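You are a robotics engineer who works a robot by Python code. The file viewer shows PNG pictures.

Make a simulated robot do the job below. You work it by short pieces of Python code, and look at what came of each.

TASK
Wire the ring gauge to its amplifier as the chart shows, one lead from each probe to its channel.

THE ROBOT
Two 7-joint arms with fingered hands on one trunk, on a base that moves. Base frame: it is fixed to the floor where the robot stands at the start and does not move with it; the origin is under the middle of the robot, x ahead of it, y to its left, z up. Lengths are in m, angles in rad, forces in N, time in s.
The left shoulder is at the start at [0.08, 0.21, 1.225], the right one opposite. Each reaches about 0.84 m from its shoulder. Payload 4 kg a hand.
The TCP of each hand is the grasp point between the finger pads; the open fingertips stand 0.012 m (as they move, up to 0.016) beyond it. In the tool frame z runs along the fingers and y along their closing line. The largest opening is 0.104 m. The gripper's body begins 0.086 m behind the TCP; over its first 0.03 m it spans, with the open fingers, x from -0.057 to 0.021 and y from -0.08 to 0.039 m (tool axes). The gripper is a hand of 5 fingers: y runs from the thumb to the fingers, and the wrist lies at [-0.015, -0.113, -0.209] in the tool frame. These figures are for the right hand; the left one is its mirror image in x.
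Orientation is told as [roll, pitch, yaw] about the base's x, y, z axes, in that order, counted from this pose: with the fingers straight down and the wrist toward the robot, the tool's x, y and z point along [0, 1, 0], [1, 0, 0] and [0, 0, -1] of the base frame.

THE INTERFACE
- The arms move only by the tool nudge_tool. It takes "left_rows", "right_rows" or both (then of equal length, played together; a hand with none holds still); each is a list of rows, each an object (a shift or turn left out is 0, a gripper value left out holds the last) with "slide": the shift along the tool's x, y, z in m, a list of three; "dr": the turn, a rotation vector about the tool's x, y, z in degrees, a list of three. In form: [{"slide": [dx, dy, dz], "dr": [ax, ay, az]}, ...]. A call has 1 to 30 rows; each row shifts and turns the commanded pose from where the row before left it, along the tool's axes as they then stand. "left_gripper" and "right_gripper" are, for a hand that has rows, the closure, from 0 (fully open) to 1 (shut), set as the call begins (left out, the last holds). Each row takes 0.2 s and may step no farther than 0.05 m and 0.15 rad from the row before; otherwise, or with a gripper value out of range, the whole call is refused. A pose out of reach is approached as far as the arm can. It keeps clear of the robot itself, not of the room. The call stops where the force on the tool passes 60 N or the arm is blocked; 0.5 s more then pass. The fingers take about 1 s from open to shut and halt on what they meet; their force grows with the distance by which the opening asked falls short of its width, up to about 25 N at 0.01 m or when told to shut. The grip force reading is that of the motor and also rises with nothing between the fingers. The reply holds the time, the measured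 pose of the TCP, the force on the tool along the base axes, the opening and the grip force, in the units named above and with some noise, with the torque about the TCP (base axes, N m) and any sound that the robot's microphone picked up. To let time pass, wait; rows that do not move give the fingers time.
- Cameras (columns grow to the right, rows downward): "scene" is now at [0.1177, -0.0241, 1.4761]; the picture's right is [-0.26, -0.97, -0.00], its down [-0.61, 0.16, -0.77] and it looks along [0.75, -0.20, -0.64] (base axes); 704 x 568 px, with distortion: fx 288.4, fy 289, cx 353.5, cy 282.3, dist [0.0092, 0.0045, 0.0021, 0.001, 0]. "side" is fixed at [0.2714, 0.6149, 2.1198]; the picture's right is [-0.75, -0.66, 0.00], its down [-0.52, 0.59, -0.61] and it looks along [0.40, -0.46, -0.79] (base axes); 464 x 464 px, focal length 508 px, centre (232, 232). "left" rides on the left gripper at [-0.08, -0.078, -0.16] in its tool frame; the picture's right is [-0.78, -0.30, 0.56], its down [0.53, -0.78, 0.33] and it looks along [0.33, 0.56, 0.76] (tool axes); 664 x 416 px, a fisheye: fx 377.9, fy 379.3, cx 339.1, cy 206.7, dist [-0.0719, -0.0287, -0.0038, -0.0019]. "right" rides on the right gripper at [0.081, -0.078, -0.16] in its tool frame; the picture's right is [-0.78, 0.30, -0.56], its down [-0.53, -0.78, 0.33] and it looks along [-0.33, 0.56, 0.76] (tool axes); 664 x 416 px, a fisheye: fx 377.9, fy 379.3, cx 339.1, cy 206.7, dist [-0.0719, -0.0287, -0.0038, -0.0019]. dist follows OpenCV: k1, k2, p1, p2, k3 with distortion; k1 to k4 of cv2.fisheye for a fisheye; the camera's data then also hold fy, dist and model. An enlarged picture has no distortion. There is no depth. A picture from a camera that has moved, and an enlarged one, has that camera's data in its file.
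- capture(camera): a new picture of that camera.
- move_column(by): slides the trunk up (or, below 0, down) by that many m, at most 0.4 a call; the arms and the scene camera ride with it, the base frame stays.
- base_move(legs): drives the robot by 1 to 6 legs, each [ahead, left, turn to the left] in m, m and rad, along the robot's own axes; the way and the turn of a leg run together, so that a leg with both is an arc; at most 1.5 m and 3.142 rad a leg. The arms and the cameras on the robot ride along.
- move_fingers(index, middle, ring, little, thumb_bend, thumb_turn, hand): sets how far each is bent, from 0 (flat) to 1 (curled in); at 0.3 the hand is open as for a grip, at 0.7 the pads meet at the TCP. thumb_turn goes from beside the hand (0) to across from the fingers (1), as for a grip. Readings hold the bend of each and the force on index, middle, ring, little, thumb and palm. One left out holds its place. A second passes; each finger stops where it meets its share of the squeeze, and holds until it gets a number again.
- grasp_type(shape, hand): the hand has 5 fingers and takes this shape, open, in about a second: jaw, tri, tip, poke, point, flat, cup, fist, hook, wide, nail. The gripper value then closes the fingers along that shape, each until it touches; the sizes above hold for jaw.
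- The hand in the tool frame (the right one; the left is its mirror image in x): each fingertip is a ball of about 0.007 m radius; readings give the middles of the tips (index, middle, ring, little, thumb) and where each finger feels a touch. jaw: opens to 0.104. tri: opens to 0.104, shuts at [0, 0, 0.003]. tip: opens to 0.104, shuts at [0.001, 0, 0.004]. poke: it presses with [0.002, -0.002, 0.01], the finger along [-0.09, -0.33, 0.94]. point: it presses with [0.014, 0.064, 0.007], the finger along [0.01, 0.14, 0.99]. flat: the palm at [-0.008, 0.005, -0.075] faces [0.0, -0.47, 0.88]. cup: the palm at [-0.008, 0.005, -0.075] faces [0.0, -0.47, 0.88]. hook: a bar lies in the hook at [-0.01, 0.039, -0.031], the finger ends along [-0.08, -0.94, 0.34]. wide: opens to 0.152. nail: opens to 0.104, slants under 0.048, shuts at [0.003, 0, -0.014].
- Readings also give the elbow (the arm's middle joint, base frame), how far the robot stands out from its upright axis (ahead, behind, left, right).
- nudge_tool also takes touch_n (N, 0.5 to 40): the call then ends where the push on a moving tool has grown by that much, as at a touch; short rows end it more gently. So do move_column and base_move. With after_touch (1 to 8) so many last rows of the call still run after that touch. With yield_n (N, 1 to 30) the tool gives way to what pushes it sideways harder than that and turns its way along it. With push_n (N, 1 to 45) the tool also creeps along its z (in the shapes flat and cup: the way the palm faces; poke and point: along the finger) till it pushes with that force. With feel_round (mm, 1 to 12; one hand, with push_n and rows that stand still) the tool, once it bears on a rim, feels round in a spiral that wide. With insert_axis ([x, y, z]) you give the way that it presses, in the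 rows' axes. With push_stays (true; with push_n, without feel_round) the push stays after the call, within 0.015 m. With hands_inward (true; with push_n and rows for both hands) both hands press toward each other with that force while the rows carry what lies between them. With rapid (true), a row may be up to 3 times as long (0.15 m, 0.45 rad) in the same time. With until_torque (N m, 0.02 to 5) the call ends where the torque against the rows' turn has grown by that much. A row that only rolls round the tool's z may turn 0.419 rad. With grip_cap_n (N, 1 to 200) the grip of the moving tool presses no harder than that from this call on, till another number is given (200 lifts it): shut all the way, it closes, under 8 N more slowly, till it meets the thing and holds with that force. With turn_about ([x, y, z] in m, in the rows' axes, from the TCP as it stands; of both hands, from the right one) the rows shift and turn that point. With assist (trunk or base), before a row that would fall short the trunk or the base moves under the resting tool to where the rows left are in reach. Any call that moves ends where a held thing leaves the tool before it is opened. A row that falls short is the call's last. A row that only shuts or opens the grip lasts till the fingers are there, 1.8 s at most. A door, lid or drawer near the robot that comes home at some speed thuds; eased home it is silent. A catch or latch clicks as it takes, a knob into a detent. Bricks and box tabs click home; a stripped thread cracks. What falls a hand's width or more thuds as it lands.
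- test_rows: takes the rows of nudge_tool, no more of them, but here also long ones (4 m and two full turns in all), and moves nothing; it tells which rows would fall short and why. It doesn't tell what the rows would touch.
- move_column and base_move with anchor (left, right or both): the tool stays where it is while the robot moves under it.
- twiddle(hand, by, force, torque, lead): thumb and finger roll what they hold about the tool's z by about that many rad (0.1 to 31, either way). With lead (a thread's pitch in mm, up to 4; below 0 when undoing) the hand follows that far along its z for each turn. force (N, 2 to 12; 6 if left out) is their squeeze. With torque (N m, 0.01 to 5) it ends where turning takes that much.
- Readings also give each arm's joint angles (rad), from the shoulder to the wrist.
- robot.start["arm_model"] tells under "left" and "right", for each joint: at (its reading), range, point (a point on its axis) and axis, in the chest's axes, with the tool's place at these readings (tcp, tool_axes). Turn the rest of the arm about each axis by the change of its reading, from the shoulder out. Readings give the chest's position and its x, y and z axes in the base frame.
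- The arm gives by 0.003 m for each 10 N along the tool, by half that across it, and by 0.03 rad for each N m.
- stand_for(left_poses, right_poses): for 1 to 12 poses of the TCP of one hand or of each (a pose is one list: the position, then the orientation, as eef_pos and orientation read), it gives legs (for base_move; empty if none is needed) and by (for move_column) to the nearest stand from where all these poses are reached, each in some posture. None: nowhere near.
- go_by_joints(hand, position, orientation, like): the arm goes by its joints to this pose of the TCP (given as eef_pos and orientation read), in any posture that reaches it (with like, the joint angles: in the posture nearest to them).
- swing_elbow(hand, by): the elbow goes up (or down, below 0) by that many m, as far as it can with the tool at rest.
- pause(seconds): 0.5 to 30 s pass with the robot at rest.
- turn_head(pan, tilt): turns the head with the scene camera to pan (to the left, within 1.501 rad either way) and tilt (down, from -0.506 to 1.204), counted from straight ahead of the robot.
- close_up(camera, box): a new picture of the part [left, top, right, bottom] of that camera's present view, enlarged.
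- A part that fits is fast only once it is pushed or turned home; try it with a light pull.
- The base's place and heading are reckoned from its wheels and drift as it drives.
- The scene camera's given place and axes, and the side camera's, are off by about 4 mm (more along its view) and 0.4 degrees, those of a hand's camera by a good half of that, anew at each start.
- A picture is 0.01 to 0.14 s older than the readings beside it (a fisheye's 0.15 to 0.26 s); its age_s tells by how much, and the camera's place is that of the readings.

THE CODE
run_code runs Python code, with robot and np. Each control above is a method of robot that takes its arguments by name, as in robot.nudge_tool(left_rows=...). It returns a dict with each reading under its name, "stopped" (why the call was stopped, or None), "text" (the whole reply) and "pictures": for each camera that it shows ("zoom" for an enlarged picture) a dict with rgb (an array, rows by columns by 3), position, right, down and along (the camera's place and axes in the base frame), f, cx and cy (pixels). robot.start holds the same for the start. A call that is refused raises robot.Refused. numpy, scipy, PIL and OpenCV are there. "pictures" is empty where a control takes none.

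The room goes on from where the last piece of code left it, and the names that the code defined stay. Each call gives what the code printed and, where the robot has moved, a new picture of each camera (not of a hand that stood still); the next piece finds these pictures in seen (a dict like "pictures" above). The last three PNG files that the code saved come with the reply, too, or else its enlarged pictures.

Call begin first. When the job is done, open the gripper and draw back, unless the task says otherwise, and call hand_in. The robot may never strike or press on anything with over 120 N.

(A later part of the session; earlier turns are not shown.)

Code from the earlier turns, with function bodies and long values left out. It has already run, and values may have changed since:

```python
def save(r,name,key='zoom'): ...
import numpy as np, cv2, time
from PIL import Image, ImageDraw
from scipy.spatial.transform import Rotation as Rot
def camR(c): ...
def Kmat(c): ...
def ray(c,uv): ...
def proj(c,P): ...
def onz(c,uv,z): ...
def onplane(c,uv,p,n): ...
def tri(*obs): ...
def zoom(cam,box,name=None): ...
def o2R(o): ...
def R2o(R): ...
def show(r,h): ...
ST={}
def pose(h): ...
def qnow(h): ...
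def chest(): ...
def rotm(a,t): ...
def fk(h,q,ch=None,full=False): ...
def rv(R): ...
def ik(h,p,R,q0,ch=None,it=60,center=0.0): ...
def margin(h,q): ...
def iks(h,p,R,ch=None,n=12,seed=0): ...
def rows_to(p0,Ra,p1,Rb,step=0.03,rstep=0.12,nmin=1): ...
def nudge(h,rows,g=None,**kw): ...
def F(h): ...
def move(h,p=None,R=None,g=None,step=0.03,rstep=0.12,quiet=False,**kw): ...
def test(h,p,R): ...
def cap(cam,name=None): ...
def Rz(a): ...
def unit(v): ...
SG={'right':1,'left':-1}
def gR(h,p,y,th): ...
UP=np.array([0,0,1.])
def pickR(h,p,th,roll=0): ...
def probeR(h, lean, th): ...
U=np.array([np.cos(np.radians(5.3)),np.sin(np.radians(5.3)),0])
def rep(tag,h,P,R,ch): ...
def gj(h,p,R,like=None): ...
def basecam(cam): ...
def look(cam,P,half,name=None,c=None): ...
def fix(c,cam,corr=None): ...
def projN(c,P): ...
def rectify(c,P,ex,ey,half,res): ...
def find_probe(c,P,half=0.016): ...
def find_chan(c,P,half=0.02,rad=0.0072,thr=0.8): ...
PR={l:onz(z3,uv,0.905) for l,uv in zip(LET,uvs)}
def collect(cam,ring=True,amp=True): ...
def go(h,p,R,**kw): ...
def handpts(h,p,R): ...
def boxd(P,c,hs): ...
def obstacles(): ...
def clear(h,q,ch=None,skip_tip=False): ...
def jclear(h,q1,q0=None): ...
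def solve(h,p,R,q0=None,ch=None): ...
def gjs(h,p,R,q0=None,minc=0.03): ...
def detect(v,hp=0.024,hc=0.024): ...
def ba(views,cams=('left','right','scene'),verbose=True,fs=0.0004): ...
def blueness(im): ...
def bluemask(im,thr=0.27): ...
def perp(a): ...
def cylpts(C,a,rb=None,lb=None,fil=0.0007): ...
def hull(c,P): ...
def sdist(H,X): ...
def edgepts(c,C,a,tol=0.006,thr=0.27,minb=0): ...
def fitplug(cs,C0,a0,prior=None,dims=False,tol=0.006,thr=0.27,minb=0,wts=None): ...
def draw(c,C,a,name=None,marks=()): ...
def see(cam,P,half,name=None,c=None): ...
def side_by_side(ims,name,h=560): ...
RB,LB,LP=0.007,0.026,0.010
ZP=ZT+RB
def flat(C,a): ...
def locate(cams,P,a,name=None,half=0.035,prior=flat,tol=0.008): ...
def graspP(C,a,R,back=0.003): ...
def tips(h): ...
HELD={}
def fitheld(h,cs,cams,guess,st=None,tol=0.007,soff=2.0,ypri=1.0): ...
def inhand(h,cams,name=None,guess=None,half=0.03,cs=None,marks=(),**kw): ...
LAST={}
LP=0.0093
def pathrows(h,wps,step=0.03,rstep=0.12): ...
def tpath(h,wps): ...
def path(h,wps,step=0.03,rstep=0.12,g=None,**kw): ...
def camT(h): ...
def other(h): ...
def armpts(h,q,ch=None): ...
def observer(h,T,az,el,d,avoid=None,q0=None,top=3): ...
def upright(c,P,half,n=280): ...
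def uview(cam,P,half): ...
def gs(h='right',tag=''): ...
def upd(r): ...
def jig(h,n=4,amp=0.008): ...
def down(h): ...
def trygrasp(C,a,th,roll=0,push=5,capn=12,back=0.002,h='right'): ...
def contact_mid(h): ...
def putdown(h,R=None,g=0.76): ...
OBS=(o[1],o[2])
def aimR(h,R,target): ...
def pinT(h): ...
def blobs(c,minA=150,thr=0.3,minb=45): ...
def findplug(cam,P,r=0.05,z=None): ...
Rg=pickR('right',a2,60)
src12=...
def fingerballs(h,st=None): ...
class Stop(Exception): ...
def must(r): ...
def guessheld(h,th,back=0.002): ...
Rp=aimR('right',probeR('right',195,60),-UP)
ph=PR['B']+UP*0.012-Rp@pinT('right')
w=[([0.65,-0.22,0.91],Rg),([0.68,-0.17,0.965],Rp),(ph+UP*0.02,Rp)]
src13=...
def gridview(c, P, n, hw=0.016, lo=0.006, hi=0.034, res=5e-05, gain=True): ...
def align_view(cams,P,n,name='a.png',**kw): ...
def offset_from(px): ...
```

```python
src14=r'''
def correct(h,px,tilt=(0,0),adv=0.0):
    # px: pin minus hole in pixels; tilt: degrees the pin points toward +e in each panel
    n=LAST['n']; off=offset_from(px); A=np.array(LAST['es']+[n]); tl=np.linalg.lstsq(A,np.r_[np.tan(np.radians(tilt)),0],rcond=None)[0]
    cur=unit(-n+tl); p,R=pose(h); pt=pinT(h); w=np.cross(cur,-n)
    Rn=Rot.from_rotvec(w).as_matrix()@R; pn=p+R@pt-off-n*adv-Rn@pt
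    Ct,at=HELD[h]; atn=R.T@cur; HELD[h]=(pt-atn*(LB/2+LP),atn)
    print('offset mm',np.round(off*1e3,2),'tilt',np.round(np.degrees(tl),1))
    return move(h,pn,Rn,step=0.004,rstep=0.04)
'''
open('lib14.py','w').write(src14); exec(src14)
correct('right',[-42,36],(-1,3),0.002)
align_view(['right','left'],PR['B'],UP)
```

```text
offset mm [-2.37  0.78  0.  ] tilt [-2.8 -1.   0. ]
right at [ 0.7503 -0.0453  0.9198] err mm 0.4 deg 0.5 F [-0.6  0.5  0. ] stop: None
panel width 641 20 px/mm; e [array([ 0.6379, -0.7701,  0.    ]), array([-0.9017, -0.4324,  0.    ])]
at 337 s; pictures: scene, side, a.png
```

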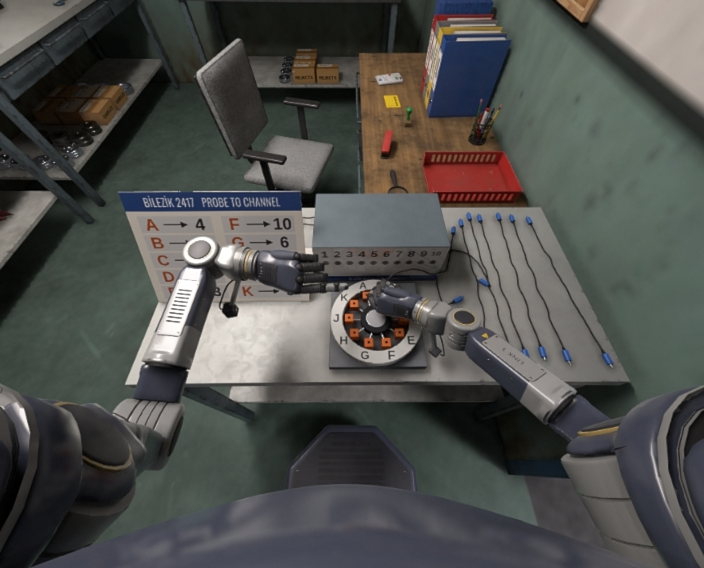

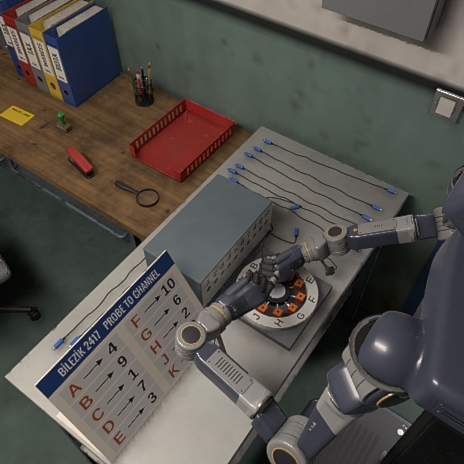

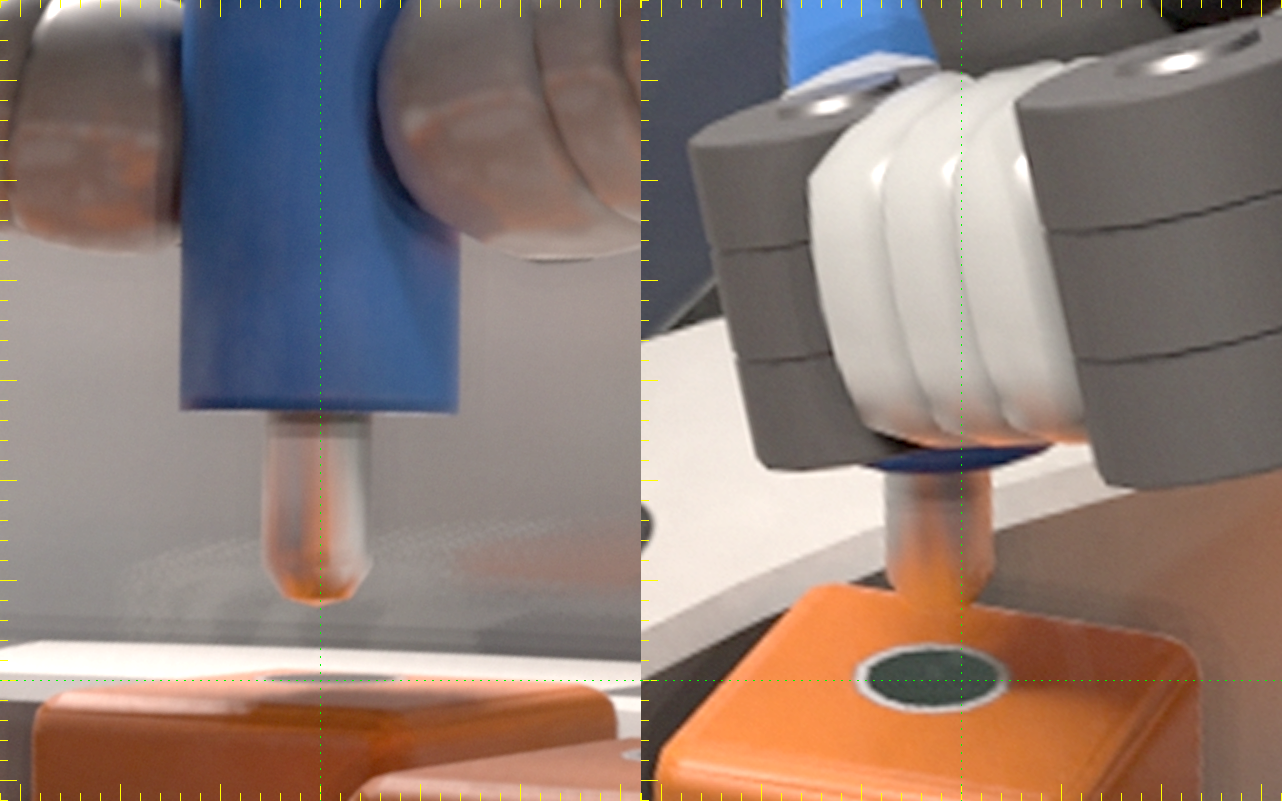

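```python
correct('right',[-11,8],(0,0),0.001)
z0=pose('right')[0][2]; print('z at which pin tip is 2.8 mm up',z0)
def axial(h,n,d,step=0.001,**kw):
    R=pose(h)[1]; k=max(1,int(np.ceil(abs(d)/step))); return nudge(h,[{'slide':[float(x) for x in R.T@(-n*d/k)]}]*k+[{}]*2,**kw)
for i in range(5):
    r=axial('right',UP,0.0025,touch_n=4)
    print('depth mm %.1f'%((z0-pose('right')[0][2])*1e3-2.8),ST.get('right_mean force'),ST['right_moment'],[k for k in r if 'sound' in k or 'heard' in k],r['stopped']); gs()
    if r['stopped']: break
align_view(['right','left'],PR['B'],UP); print(r['text'][-400:])
```

```text
offset mm [-0.56  0.25  0.  ] tilt [0. 0. 0.]
right at [ 0.7512 -0.0467  0.9206] err mm 2.2 deg 0.0 F [ 0.7 -0.3 -0.4] stop: None
z at which pin tip is 2.8 mm up 0.9206
depth mm 0.4 [-0.12, -0.08, -0.38] [0.01, -0.01, 0.0] [] None
 gap 0.0066 f [7.6, 0.1, 0.0, 0.0, 7.6, 0.1] tips [ 0.0032  0.0101 -0.013 ] [ 0.0025 -0.014  -0.0153] touch [[0.0027, 0.0042, -0.0132], None, None, None, [0.003, -0.008, -0.0145]] 
depth mm 1.4 [0.24, 0.31, 1.52] [0.0, 0.01, 0.01] [] None
 gap 0.0066 f [7.7, 0.0, 0.1, 0.1, 7.5, 0.0] tips [ 0.0032  0.0101 -0.013 ] [ 0.0021 -0.0143 -0.0146] touch [[0.0033, 0.0052, -0.0141], None, None, None, [0.0032, -0.0079, -0.0141]] 
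depth mm 4.4 [-0.5, 0.25, 3.21] [-0.02, 0.02, 0.01] [] None
 gap 0.0066 f [11.7, 0.1, 0.0, 0.1, 11.3, 0.1] tips [ 0.0032  0.0101 -0.013 ] [ 0.0024 -0.0127 -0.0158] touch [[0.0024, 0.0064, -0.0133], None, None, None, [0.0019, -0.0072, -0.0149]] 
depth mm 4.9 [-0.56, 0.4, 4.95] [-0.07, 0.05, -0.03] [] None
 gap 0.0066 f [12.6, 0.0, 0.0, 0.0, 12.9, 0.1] tips [ 0.0032  0.0101 -0.013 ] [ 0.002  -0.0128 -0.0165] touch [[0.0025, 0.0053, -0.0133], None, None, None, [0.0026, -0.0082, -0.0152]] 
depth mm 5.8 [-0.05, 0.31, 7.79] [-0.05, 0.07, -0.02] [] None
 gap 0.0066 f [13.2, 0.0, 0.1, 0.1, 13.1, 0.0] tips [ 0.0032  0.0101 -0.013 ] [ 0.002  -0.0128 -0.0165] touch [[0.0027, 0.0062, -0.0137], None, None, None, [0.0027, -0.0085, -0.0147]] 
panel width 641 20 px/mm; e [array([ 0.6372, -0.7707,  0.    ]), array([-0.8999, -0.4361,  0.    ])]
05]
right_elbow: [0.3784, -0.383, 1.102]
right joints allow a turn about the tool's z of: [4.538, -0.873]
trunk travel left (down, up): [-0.721, 0.119]
robot x, y, heading: [0.2388, -0.0113, 0.087]
stands out: [0.509, 0.27, 0.377, 0.457]
chest position: [0.2418, -0.0092, 1.3459]
chest axes: [[0.9964, 0.0843, -0.0012], [-0.0843, 0.9964, -0.0001], [0.0012, 0.0002, 1.0]]
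head pan, tilt: [-0.002, 1.0]
at 344 s; pictures: scene, right, side, a.png
```

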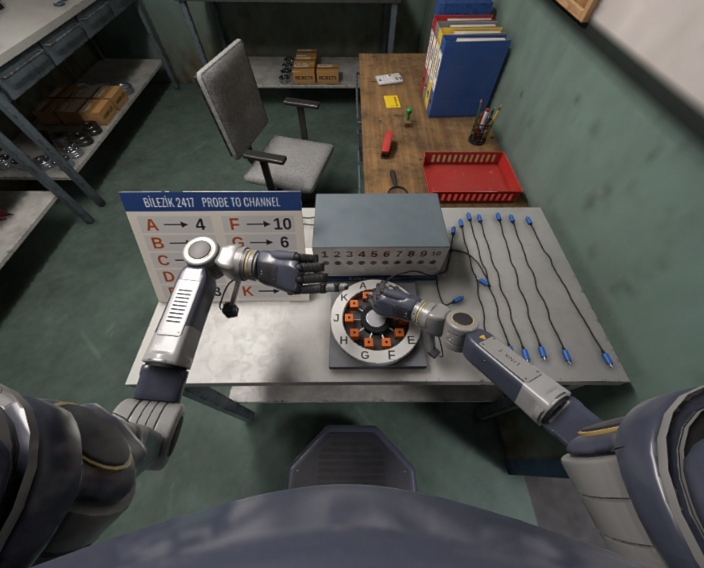

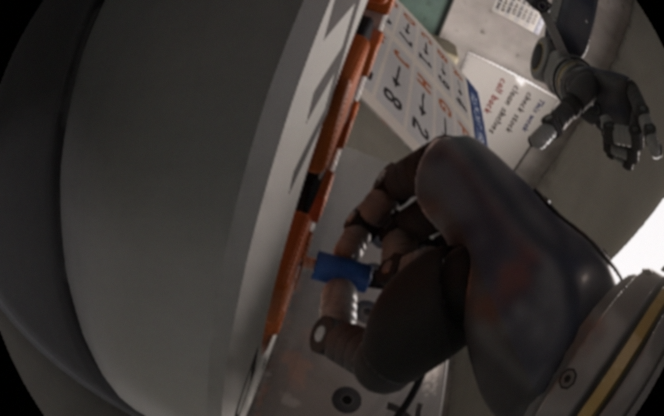

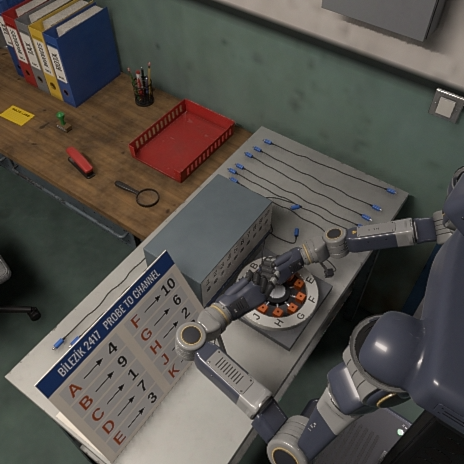

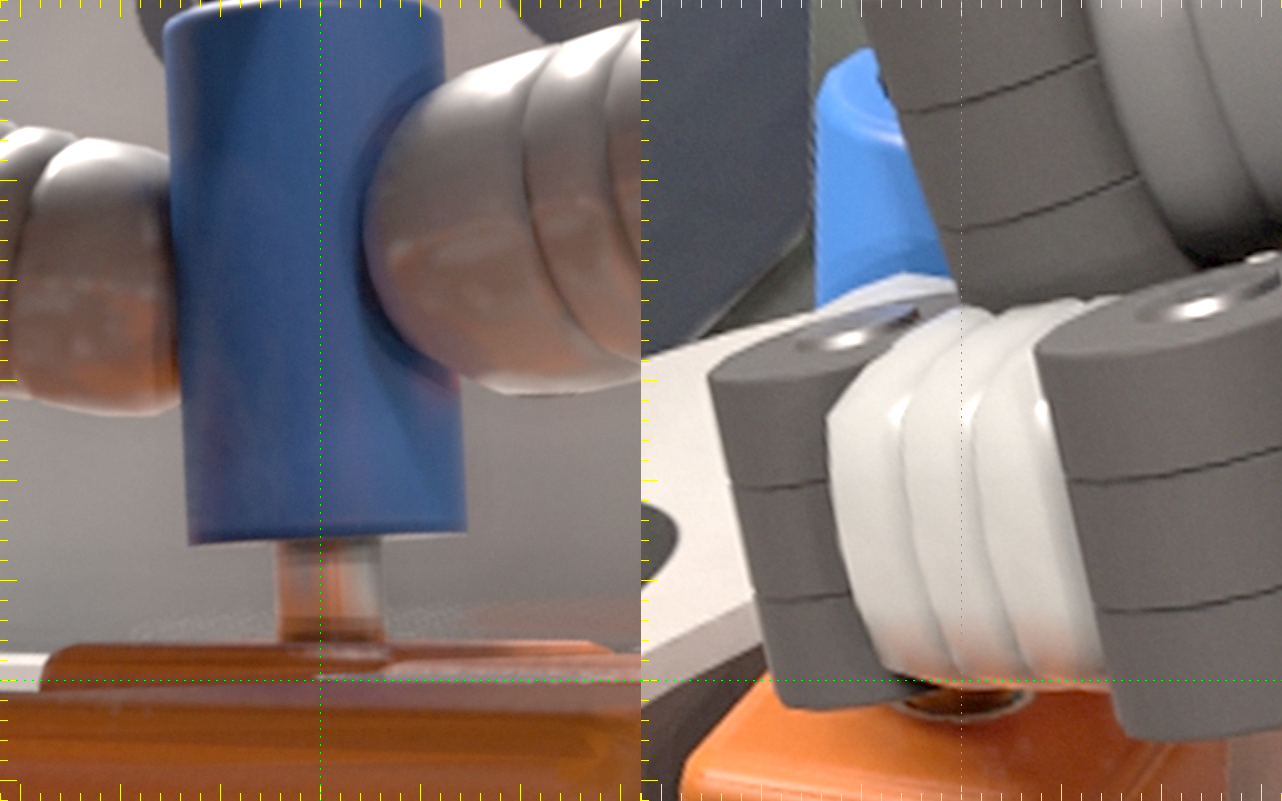

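```python
R=pose('right')[1]
nudge('right',[{'slide':list(R.T@LAST['es'][0]*0.0008)},{},{}],g=1.0,grip_cap_n=20)
for i in range(6):
    r=axial('right',UP,0.002)
    mf=ST.get('right_mean force')
    print('depth mm %.1f'%((z0-pose('right')[0][2])*1e3-2.8),mf,ST['right_moment'],[(k,r[k]) for k in r if 'sound' in k or 'heard' in k],r['stopped']); gs()
    if r['stopped'] or mf[2]>15: break
align_view(['right','left'],PR['B'],UP); print([k for k in r])
```

```text
depth mm 7.2 [0.5, -0.13, 10.29] [-0.07, 0.11, 0.0] [] None
 gap 0.0066 f [19.1, 0.0, 0.0, 0.0, 19.6, 0.0] tips [ 0.0031  0.0092 -0.0129] [ 0.002  -0.0128 -0.0165] touch [[0.0032, 0.006, -0.0135], None, None, None, [0.0032, -0.0082, -0.0143]] 
depth mm 10.7 [0.52, 0.06, 7.61] [-0.03, 0.06, 0.01] [('heard', 'snap')] None
 gap 0.0065 f [18.8, 0.0, 0.0, 0.0, 19.5, 0.0] tips [ 0.0035  0.0082 -0.0138] [ 0.002  -0.0128 -0.0165] touch [[0.0025, 0.0061, -0.0144], None, None, None, [0.0028, -0.0082, -0.0143]] 
depth mm 11.8 [0.99, -1.06, 11.69] [-0.05, 0.12, 0.01] [] None
 gap 0.0066 f [18.6, 0.1, 0.0, 0.1, 19.9, 0.0] tips [ 0.0035  0.0082 -0.0138] [ 0.002  -0.0128 -0.0165] touch [[0.0035, 0.0061, -0.0142], None, None, None, [0.0029, -0.0088, -0.0138]] 
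depth mm 12.2 [1.29, -1.29, 14.34] [-0.03, 0.21, -0.01] [] None
 gap 0.0064 f [18.5, 0.1, 0.0, 0.0, 20.5, 0.1] tips [ 0.0031  0.0094 -0.0133] [ 0.002  -0.0128 -0.0165] touch [[0.0037, 0.006, -0.0139], None, None, None, [0.0026, -0.0081, -0.0147]] 
depth mm 13.0 [1.58, -1.03, 18.6] [0.0, 0.27, 0.01] [] None
 gap 0.0065 f [18.9, 0.0, 0.0, 0.0, 21.5, 0.0] tips [ 0.0031  0.0094 -0.0133] [ 0.0006 -0.0132 -0.0156] touch [[0.003, 0.0068, -0.0145], None, None, None, [0.0009, -0.0083, -0.015]] 
panel width 641 20 px/mm; e [array([ 0.6397, -0.7687,  0.    ]), array([-0.8996, -0.4368,  0.    ])]
['stopped', 'text', 'clock', 'left_eef_pos', 'left_orientation', 'left_contact_force', 'left_mean force', 'left_moment', 'left_finger_gap', 'left_gripper_force', 'left_shape', 'left_bend', 'left_finger forces', 'left_fingertips', 'left_joint angles', 'left_elbow', 'right_eef_pos', 'right_orientation', 'right_contact_force', 'right_mean force', 'right_moment', 'right_finger_gap', 'right_gripper_force', 'right_shape', 'right_bend', 'right_finger forces', 'right_fingertips', 'right_touch', 'right_joint angles', 'right_elbow', "right joints allow a turn about the tool's z of", 'trunk travel left (down, up)', 'robot x, y, heading', 'stands out', 'chest position', 'chest axes', 'head pan, tilt', 'pictures']
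at 349 s; pictures: scene, right, side, a.png
```

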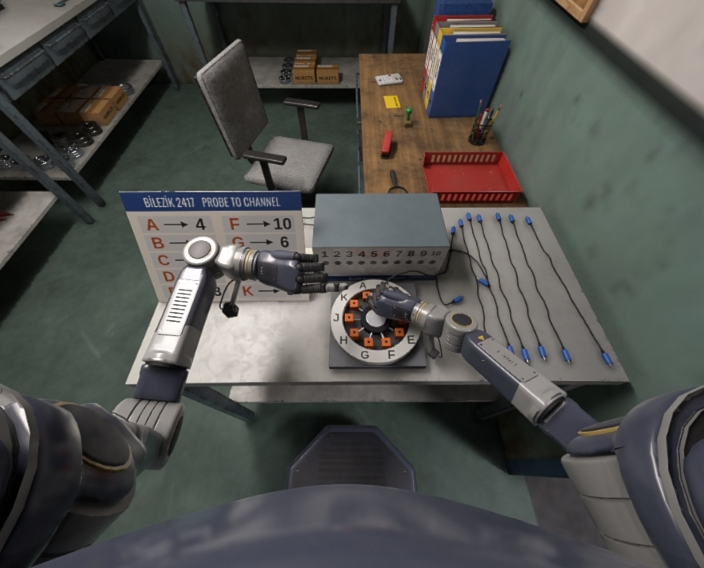

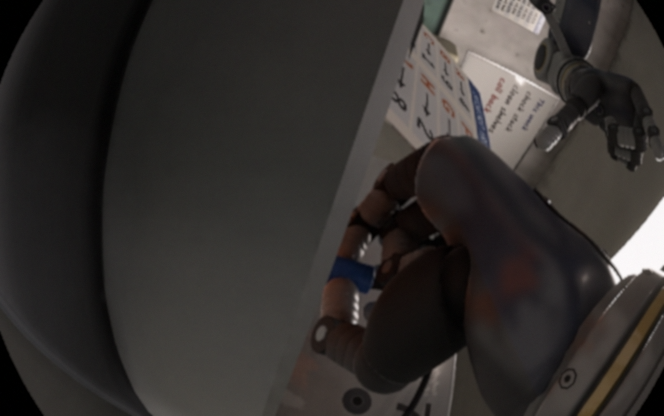

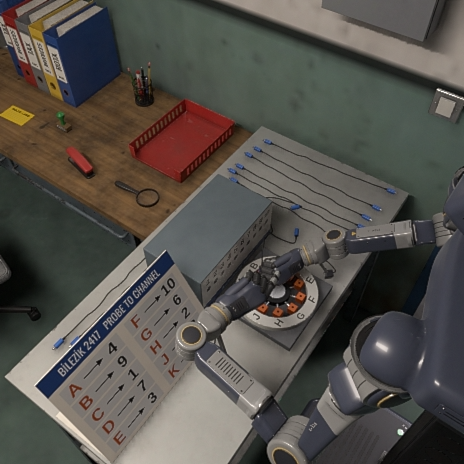

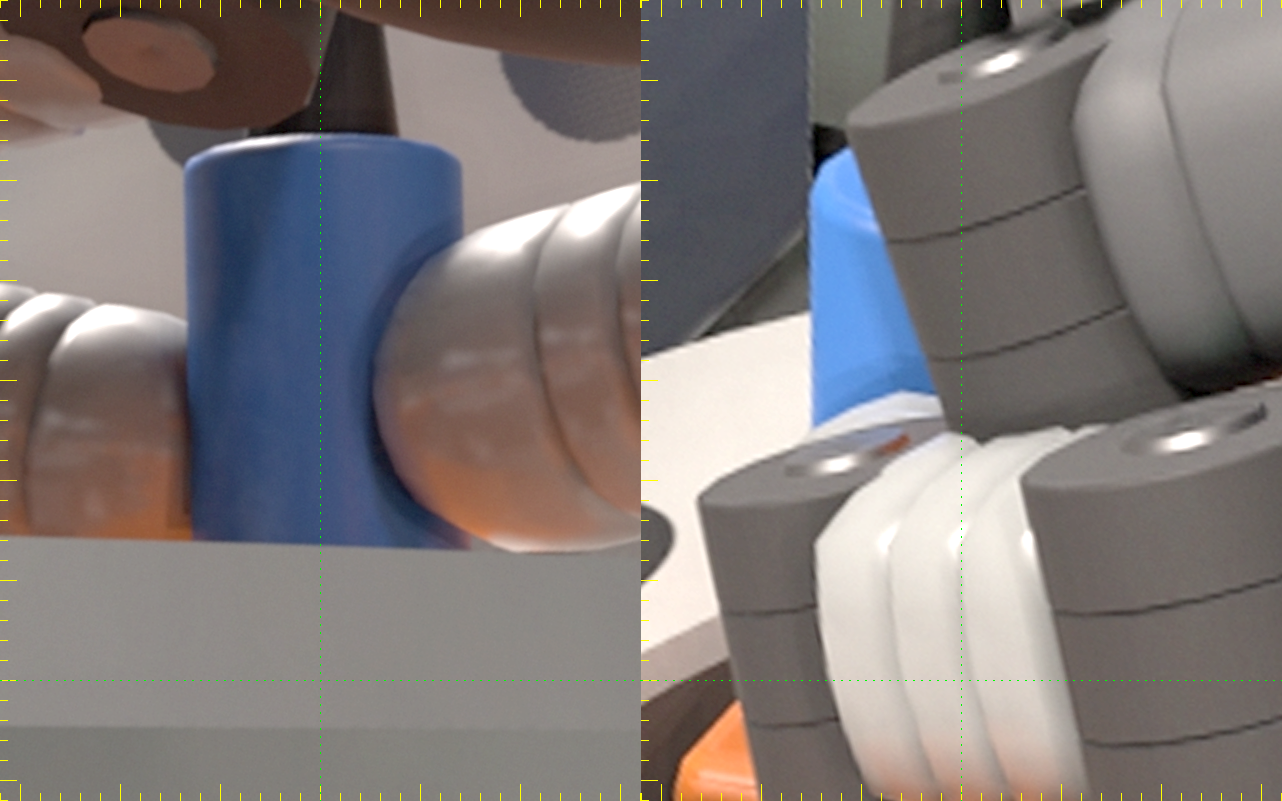

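```python
def mf(h): return np.array(ST.get(h+'_mean force') or ST[h+'_contact_force'])
for i in range(8):
    f=mf('right')[2]
    if f<-1.5: break
    r=axial('right',UP,-min(0.004,max(0.001,(f+2.5)/3000))); print(mf('right'),pose('right')[0],r.get('heard'))
axial('right',UP,0.0007); print(mf('right'))
nudge('right',[{}]*3,g=0.8); gs()
p,R=pose('right')
must(path('right',[(p-R[:,2]*0.012+UP*0.003,R),(p-R[:,2]*0.045+UP*0.03,R),(p-R[:,2]*0.08+UP*0.07,R)],step=0.008,touch_n=4))
side_by_side([uview('left',PR['B']+UP*0.015,0.04),uview('scene',PR['B']+UP*0.015,0.04)],'a.png')
```

```text
[ 0.72 -0.77 10.18] [ 0.7516 -0.0449  0.9052] None
[0.29 0.05 2.92] [ 0.7521 -0.0457  0.907 ] None
[-0.94  1.27 -1.64] [ 0.753  -0.0462  0.9076] None
[-0.63  0.79 -1.09]
 gap 0.0216 f [0.0, 0.1, 0.1, 0.0, 0.1, 0.0] tips [ 0.0016  0.0187 -0.0129] [ 0.0025 -0.0188 -0.015 ] touch None 
right at [ 0.6795 -0.0675  1.0082] err mm 2.7 F [ 0.8 -0.1 -0.4] gap 0.0211 q [ 1.54  0.92 -2.31  1.92 -0.78  0.09  0.14] stop: None
at 361 s; pictures: scene, right, side, a.png
```

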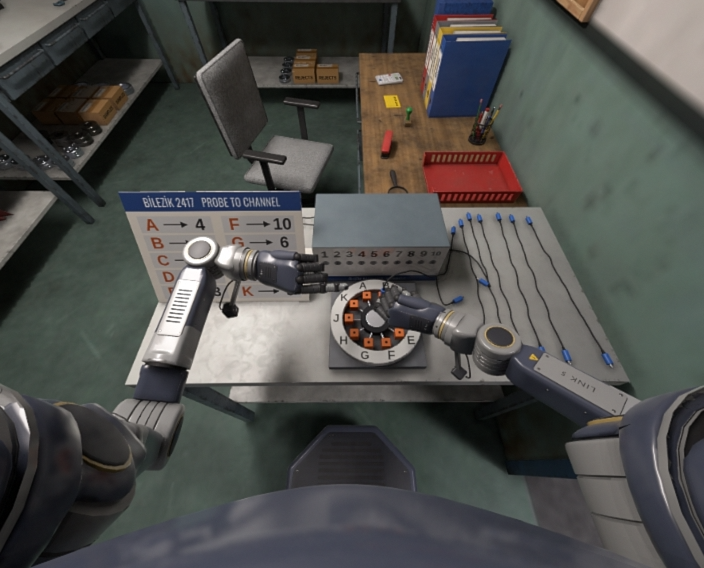

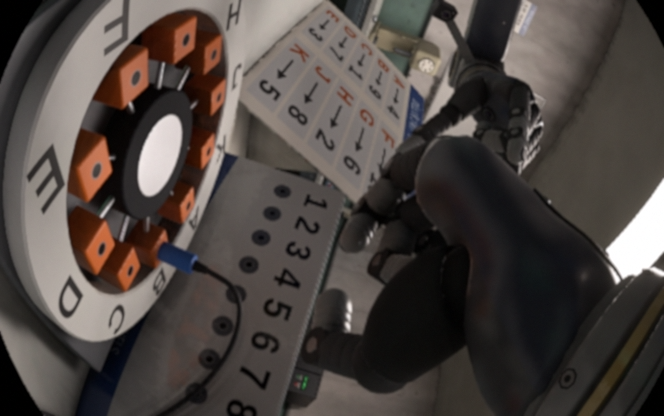

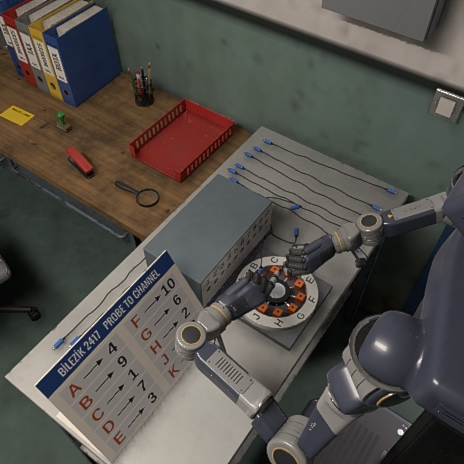

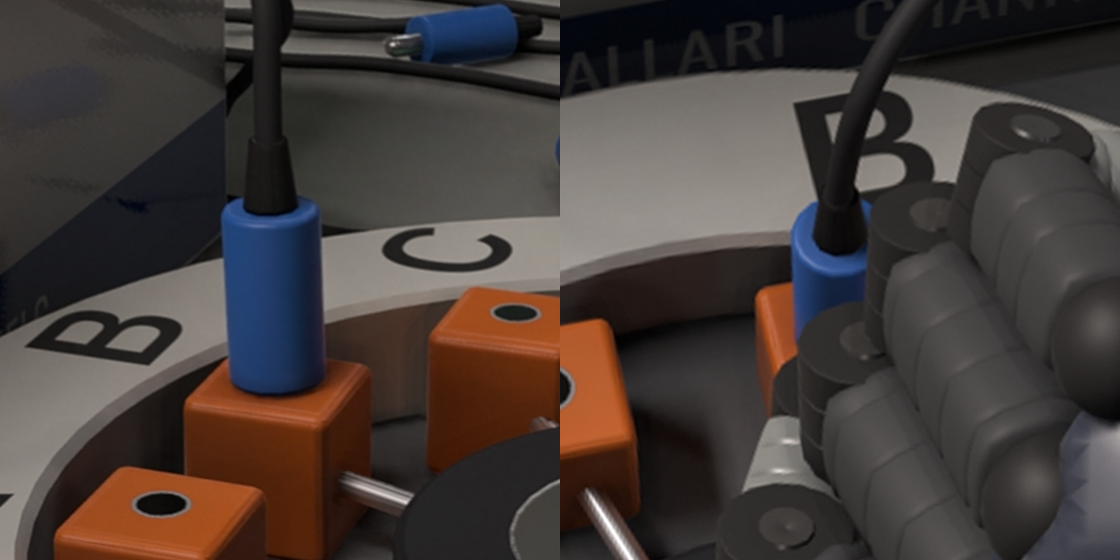

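```python
src15=r'''
def az(d): return np.array([np.cos(np.radians(d)),np.sin(np.radians(d)),0])
def azof(a): return float(np.degrees(np.arctan2(a[1],a[0]))%360)
def midtip(h): t=np.array(ST[h+'_fingertips']); return (t[0]+t[4])/2
def shape(h,s,g):
    if ST[h+'_shape']!=s: upd(robot.grasp_type(shape=s,hand=h))
    nudge(h,[{}],g=g)
HOME={'right':(np.array([0.62,-0.26,1.04]),pickR('right',az(150),85),np.array([1.1,0.5,-0.9,1.9,1.0,-1.6,-0.5]))}
def home(h='right',via=None):
    p,R,q=HOME[h]
    if via is not None: must(path(h,[(via,None)],step=0.04))
    return must(gjs(h,p,R,q,minc=0.04))
def spot(P,a,cam='scene',r=0.045,name=None):
    fl,c=findplug(cam,np.array(P,float),r); C,ax=fl[0]; ax=ax*np.sign(ax@a)
    C,ax,q=fitplug([c],C,ax,flat,tol=0.004,minb=30); print('spot',C,'az %.0f'%azof(ax),q,'others',[np.round(f[0],3) for f in fl[1:]])
    if name: draw(c,C,ax,name)
    return C,ax
def refine(h,C,a,name=None):
    c=see(h,C,0.03); C1,a1,q=fitplug([c],C,a,lambda X,b:[(X[2]-C[2])*3e3,b[2]*100],tol=0.006,minb=20)
    d=np.linalg.norm(C1-C); ang=np.degrees(np.arccos(np.clip(a1@a,-1,1))); print('refine',C1,'az %.0f'%azof(a1),q,'shift mm %.1f'%(d*1e3))
    LAST['refine']=draw(c,C1,a1,name)
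    if d>0.009 or ang>8 or q[0][1]<0.35: raise Stop('refine doubtful')
    return C1,a1
def land(h,pg,Rg):
    move(h,pg+UP*0.007,Rg,quiet=True,touch_n=5)
    p,R=pose(h); r=nudge(h,rows_to(p,R,pg-UP*0.004,R,0.002),touch_n=2.5)
    i,t=tips(h); print('landed tips z %.4f %.4f'%(i[2],t[2]),ST[h+'_finger forces'],'touch' if r['stopped'] else 'NO TOUCH'); return (i[2]+t[2])/2
def tippick(h,C,a,th=82,g=0.77,hover=0.09,fwd=0.0,capn=5):
    shape(h,'tip',g); Rg=pickR(h,a,th); pg=C+a*fwd-Rg@midtip(h)
    must(path(h,[(pg+UP*hover,Rg),(pg+UP*0.014,Rg)],step=0.035,rstep=0.14))
    C,a=refine(h,C,a); Rg=pickR(h,a,th); pg=C+a*fwd-Rg@midtip(h)
    z=land(h,pg,Rg)
    if z>C[2]+0.005: raise Stop('landed high')
    nudge(h,[{}]*5,g=1.0,grip_cap_n=capn,push_n=3,insert_axis=down(h)); gs(h,'shut')
    if ST[h+'_finger_gap']<0.004: raise Stop('empty')
def setdown(h,g=0.77,up=0.05):
    p,R=pose(h); nudge(h,rows_to(p,R,p-UP*0.03,R,0.004),touch_n=1.5); nudge(h,[{}]*2,g=g); p,R=pose(h); move(h,p+UP*up,quiet=True); return p+R@midtip(h)
def tipmove(h,C,a,dest,ad,th=82,via=(),**kw):
    tippick(h,C,a,th,**kw); p,R=pose(h); Rd=pickR(h,ad,th); pd=np.array([dest[0],dest[1],p[2]+0.012])
    must(path(h,[(p+UP*0.012,R)]+list(via)+[(pd,Rd)],step=0.025,rstep=0.14)); gs(h,'moved')
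    return setdown(h)
def nailpick(h,C,a,th,g=0.79,back=0.002,hover=0.06,roll=0):
    shape(h,'nail',g); Rg=pickR(h,a,th,roll); pg=C-a*back-Rg@midtip(h)
    must(path(h,[(pg+UP*hover,Rg),(pg+UP*0.015,Rg)],step=0.035,rstep=0.14))
    C,a=refine(h,C,a); Rg=pickR(h,a,th,roll); pg=C-a*back-Rg@midtip(h)
    z=land(h,pg,Rg)
    if z>C[2]+0.0035: gs(h); raise Stop('landed high')
    nudge(h,[{}]*6,g=1.0,grip_cap_n=5,push_n=3,insert_axis=down(h)); gs(h,'shut')
    p,R=pose(h); move(h,p+UP*0.014,step=0.005,quiet=True); nudge(h,[{}]*2,g=1.0,grip_cap_n=12); gs(h,'lift')
    if ST[h+'_finger_gap']<0.004: raise Stop('empty')
    guessheld(h,th+3,back)
def upd(r):
    for h in('left','right'):
        for k in('_touch','_mean force'):
            if h+'_eef_pos' in r and h+k not in r: ST.pop(h+k,None)
    ST.pop('heard',None)
    if r.get('heard'): print('   HEARD',r['heard'])
    ST.update({k:v for k,v in r.items() if k not in('pictures',)}); return r
def now(): print('wall',time.strftime('%H:%M',time.gmtime()),'sim',ST['clock'])
'''
open('lib15.py','w').write(src15); exec(src15)
now()
home(via=[0.62,-0.2,1.08])
C,a=spot([0.589,-0.335,ZP],-U)
STG=np.array([0.61,-0.245,ZP])
P=tipmove('right',C,a,STG,az(160)); print(P); now()
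```

```text
wall 03:07 sim 360.9
right at [ 0.6226 -0.199   1.082 ] err mm 3.4 F [ 0.  -0.4 -0.2] gap 0.0211 q [ 1.87  1.48 -2.36  2.1   0.    0.5  -0.46] stop: None
plan [ 1.67  0.92 -1.51  1.88  1.49 -1.42 -0.79] e 0.0000 clear (0.139, 'amp', 0)
right gj [ 0.6181 -0.2609  1.0406] q [ 1.68  0.93 -1.52  1.9   1.49 -1.41 -0.78] elbow [0.3106, -0.4516, 1.168] stop None
spot [ 0.588  -0.3353  0.8575] az 184 [(238, 0.86)] others [array([ 0.624, -0.382,  0.858])]
right at [ 0.5895 -0.332   0.8749] err mm 2.3 F [0.2 0.1 0. ] gap 0.0241 q [ 1.53  0.86 -1.68  1.25  1.53 -1.52 -1.75] stop: None
refine [ 0.5903 -0.3332  0.8575] az 183 [(165, 0.52)] shift mm 3.1
landed tips z 0.8581 0.8587 [1.2, 0.0, 0.0, 0.0, 0.1, 0.0] touch
shut gap 0.0085 f [6.0, 0.0, 0.0, 0.1, 6.4, 0.0] tips [0.001  0.008  0.0032] [ 0.     -0.0149  0.003 ] touch [[0.0008, 0.0055, 0.0047], None, None, None, [-0.0008, -0.0117, 0.0063]] 
right at [ 0.6107 -0.2436  0.8741] err mm 1.6 F [-0.2  0.4 -0.4] gap 0.0083 q [ 1.67  0.68 -1.76  1.5   1.35 -1.28 -1.24] stop: None
moved gap 0.0083 f [4.9, 0.0, 0.1, 0.0, 4.7, 0.0] tips [0.001  0.008  0.0032] [ 0.     -0.0149  0.003 ] touch [[0.0008, 0.0052, 0.0051], None, None, None, [0.0002, -0.0095, 0.0042]] 
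[ 0.6097 -0.2453  0.858 ]
wall 03:08 sim 380.5
at 380 s; pictures: scene, right, side, 491_zoom.png, 497_zoom.png
```

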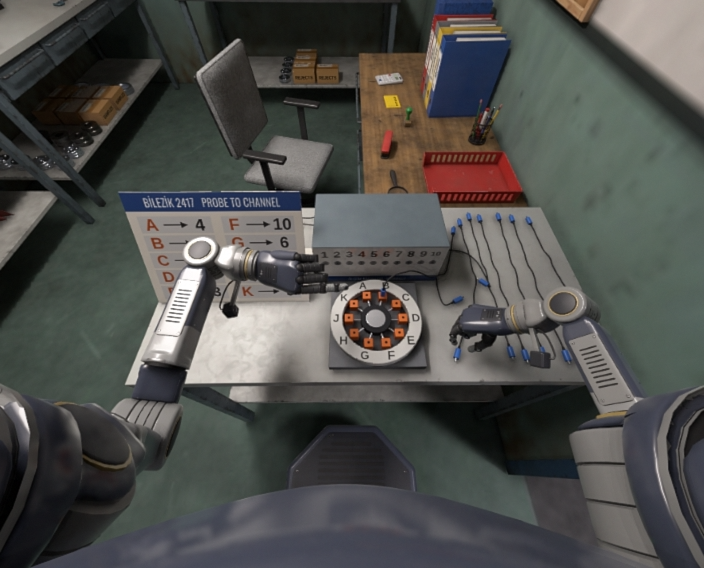

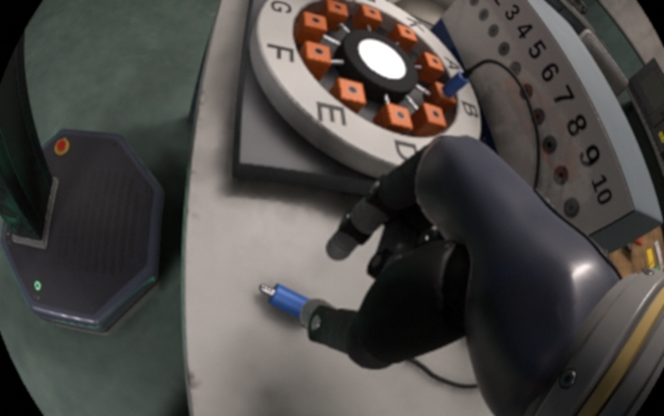

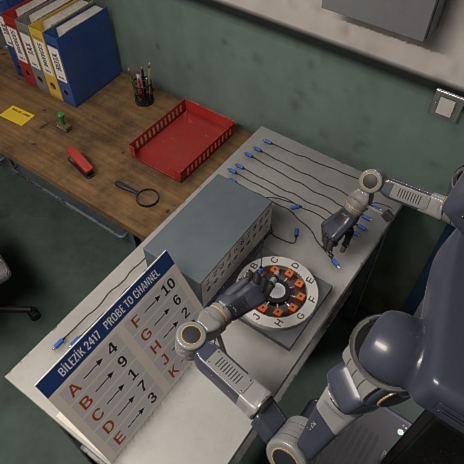

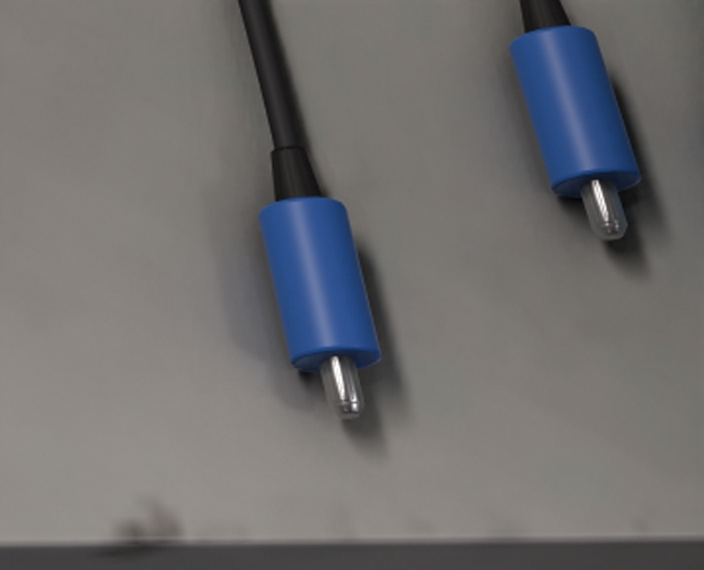

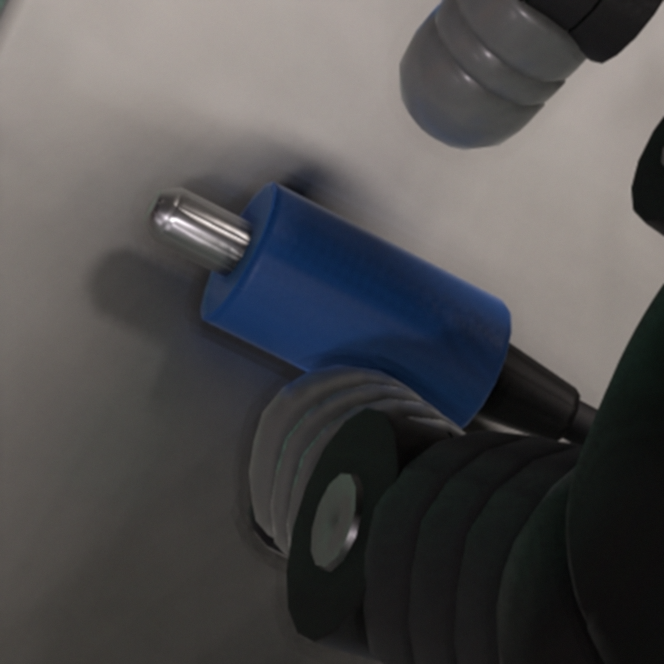

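```python
C,a=spot(P,az(165))
nailpick('right',C,a,52)
inhand('right',['right','scene'],'a.png'); print(qnow('right'))
```

```text
spot [ 0.6053 -0.2482  0.8575] az 160 [(238, 0.82)] others []
right at [ 0.6016 -0.2458  0.8603] err mm 1.6 F [0.  0.1 0.2] gap 0.0213 q [ 1.18  0.76 -1.51  0.92  1.66 -1.58 -1.22] stop: None
refine [ 0.6088 -0.249   0.8575] az 160 [(164, 0.57)] shift mm 3.6
landed tips z 0.8626 0.8638 [0.0, 0.1, 0.0, 0.6, 0.0, 0.1] touch
 gap 0.0213 f [0.0, 0.1, 0.0, 0.6, 0.0, 0.1] tips [ 0.0026  0.0196 -0.0132] [ 0.0031 -0.0194 -0.0144] touch [None, None, None, [-0.0501, 0.0153, -0.0395], None] stopped in row 3 (right hand): the force on the tool changed by as much as was asked; the commanded pose now lies on the row's line, as far along as the tool got
Traceback (most recent call last):
  File "code59", line 3, in <module>
    nailpick('right',C,a,52)
    ~~~~~~~~^^^^^^^^^^^^^^^^
Stop: landed high
at 388 s; pictures: scene, right, side, 508_zoom.png, 514_zoom.png
```

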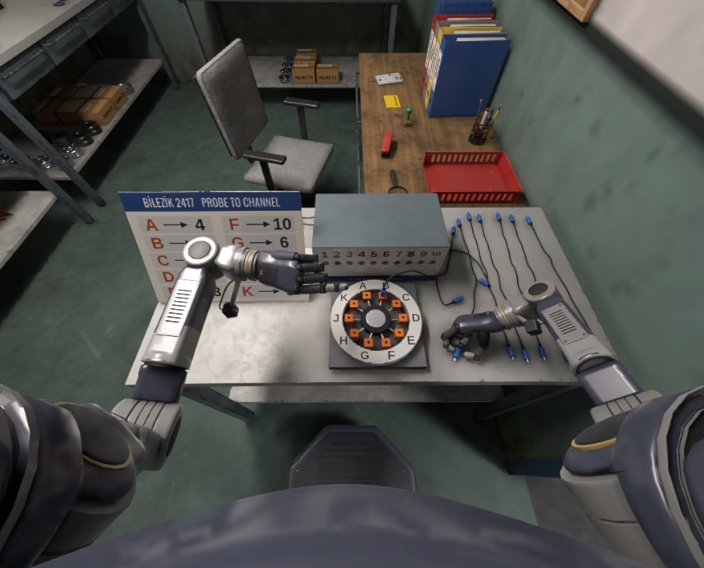

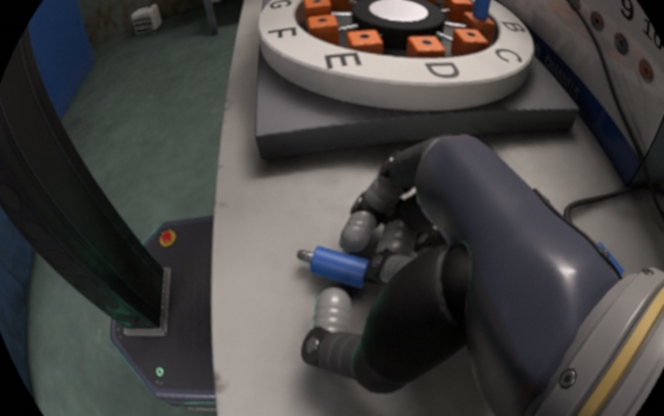

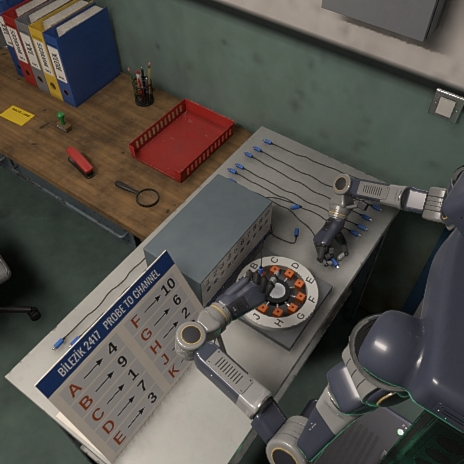

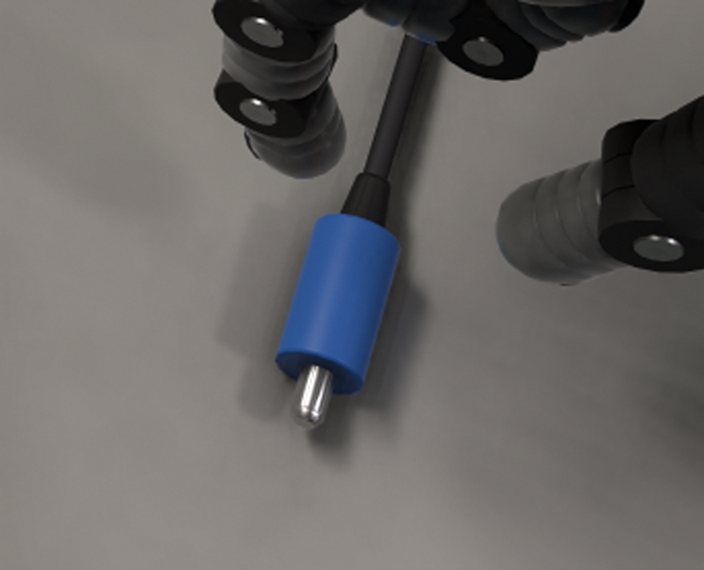

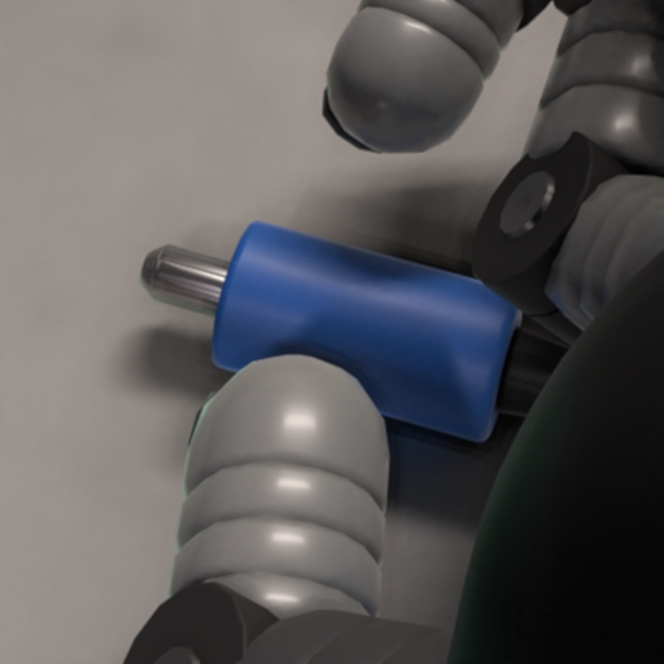

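```python
move('right',pose('right')[0]+UP*0.012,quiet=True)
nailpick('right',np.array([0.6088,-0.249,ZP]),az(160),58,hover=0.025)
inhand('right',['right','scene'],'a.png'); print(qnow('right'))
```

```text
right at [ 0.6056 -0.2491  0.8581] err mm 1.6 F [-1.1  1.1  0.2] gap 0.0213 q [ 1.27  0.73 -1.53  1.04  1.57 -1.52 -1.22] stop: None
refine [ 0.6104 -0.2472  0.8575] az 158 [(200, 0.76)] shift mm 2.4
landed tips z 0.8570 0.8585 [0.3, 0.1, 0.1, 0.0, 0.0, 0.0] touch
shut gap 0.009 f [5.9, 0.1, 0.0, 0.0, 7.6, 0.0] tips [ 0.0036  0.0096 -0.0132] [ 0.0028 -0.0138 -0.0146] touch [[0.0028, 0.0058, -0.0132], None, None, None, [0.0015, -0.0099, -0.0129]] 
lift gap 0.0076 f [10.4, 0.0, 0.0, 0.0, 10.2, 0.0] tips [ 0.0041  0.0098 -0.0135] [ 0.0038 -0.0133 -0.015 ] touch [[0.004, 0.0047, -0.0129], None, None, None, [0.0023, -0.0082, -0.0136]] 
in hand [ 0.0079 -0.002  -0.0114] [ 0.9209 -0.0698  0.3835] theta 67.4 [(95, 0.98), (95, 0.52)] offs mm [array([0., 0., 0.]), array([-0.4, -0.5,  0. ])]
[ 1.274  0.717 -1.506  1.031  1.569 -1.51  -1.206]
at 397 s; pictures: scene, right, side, a.png
```

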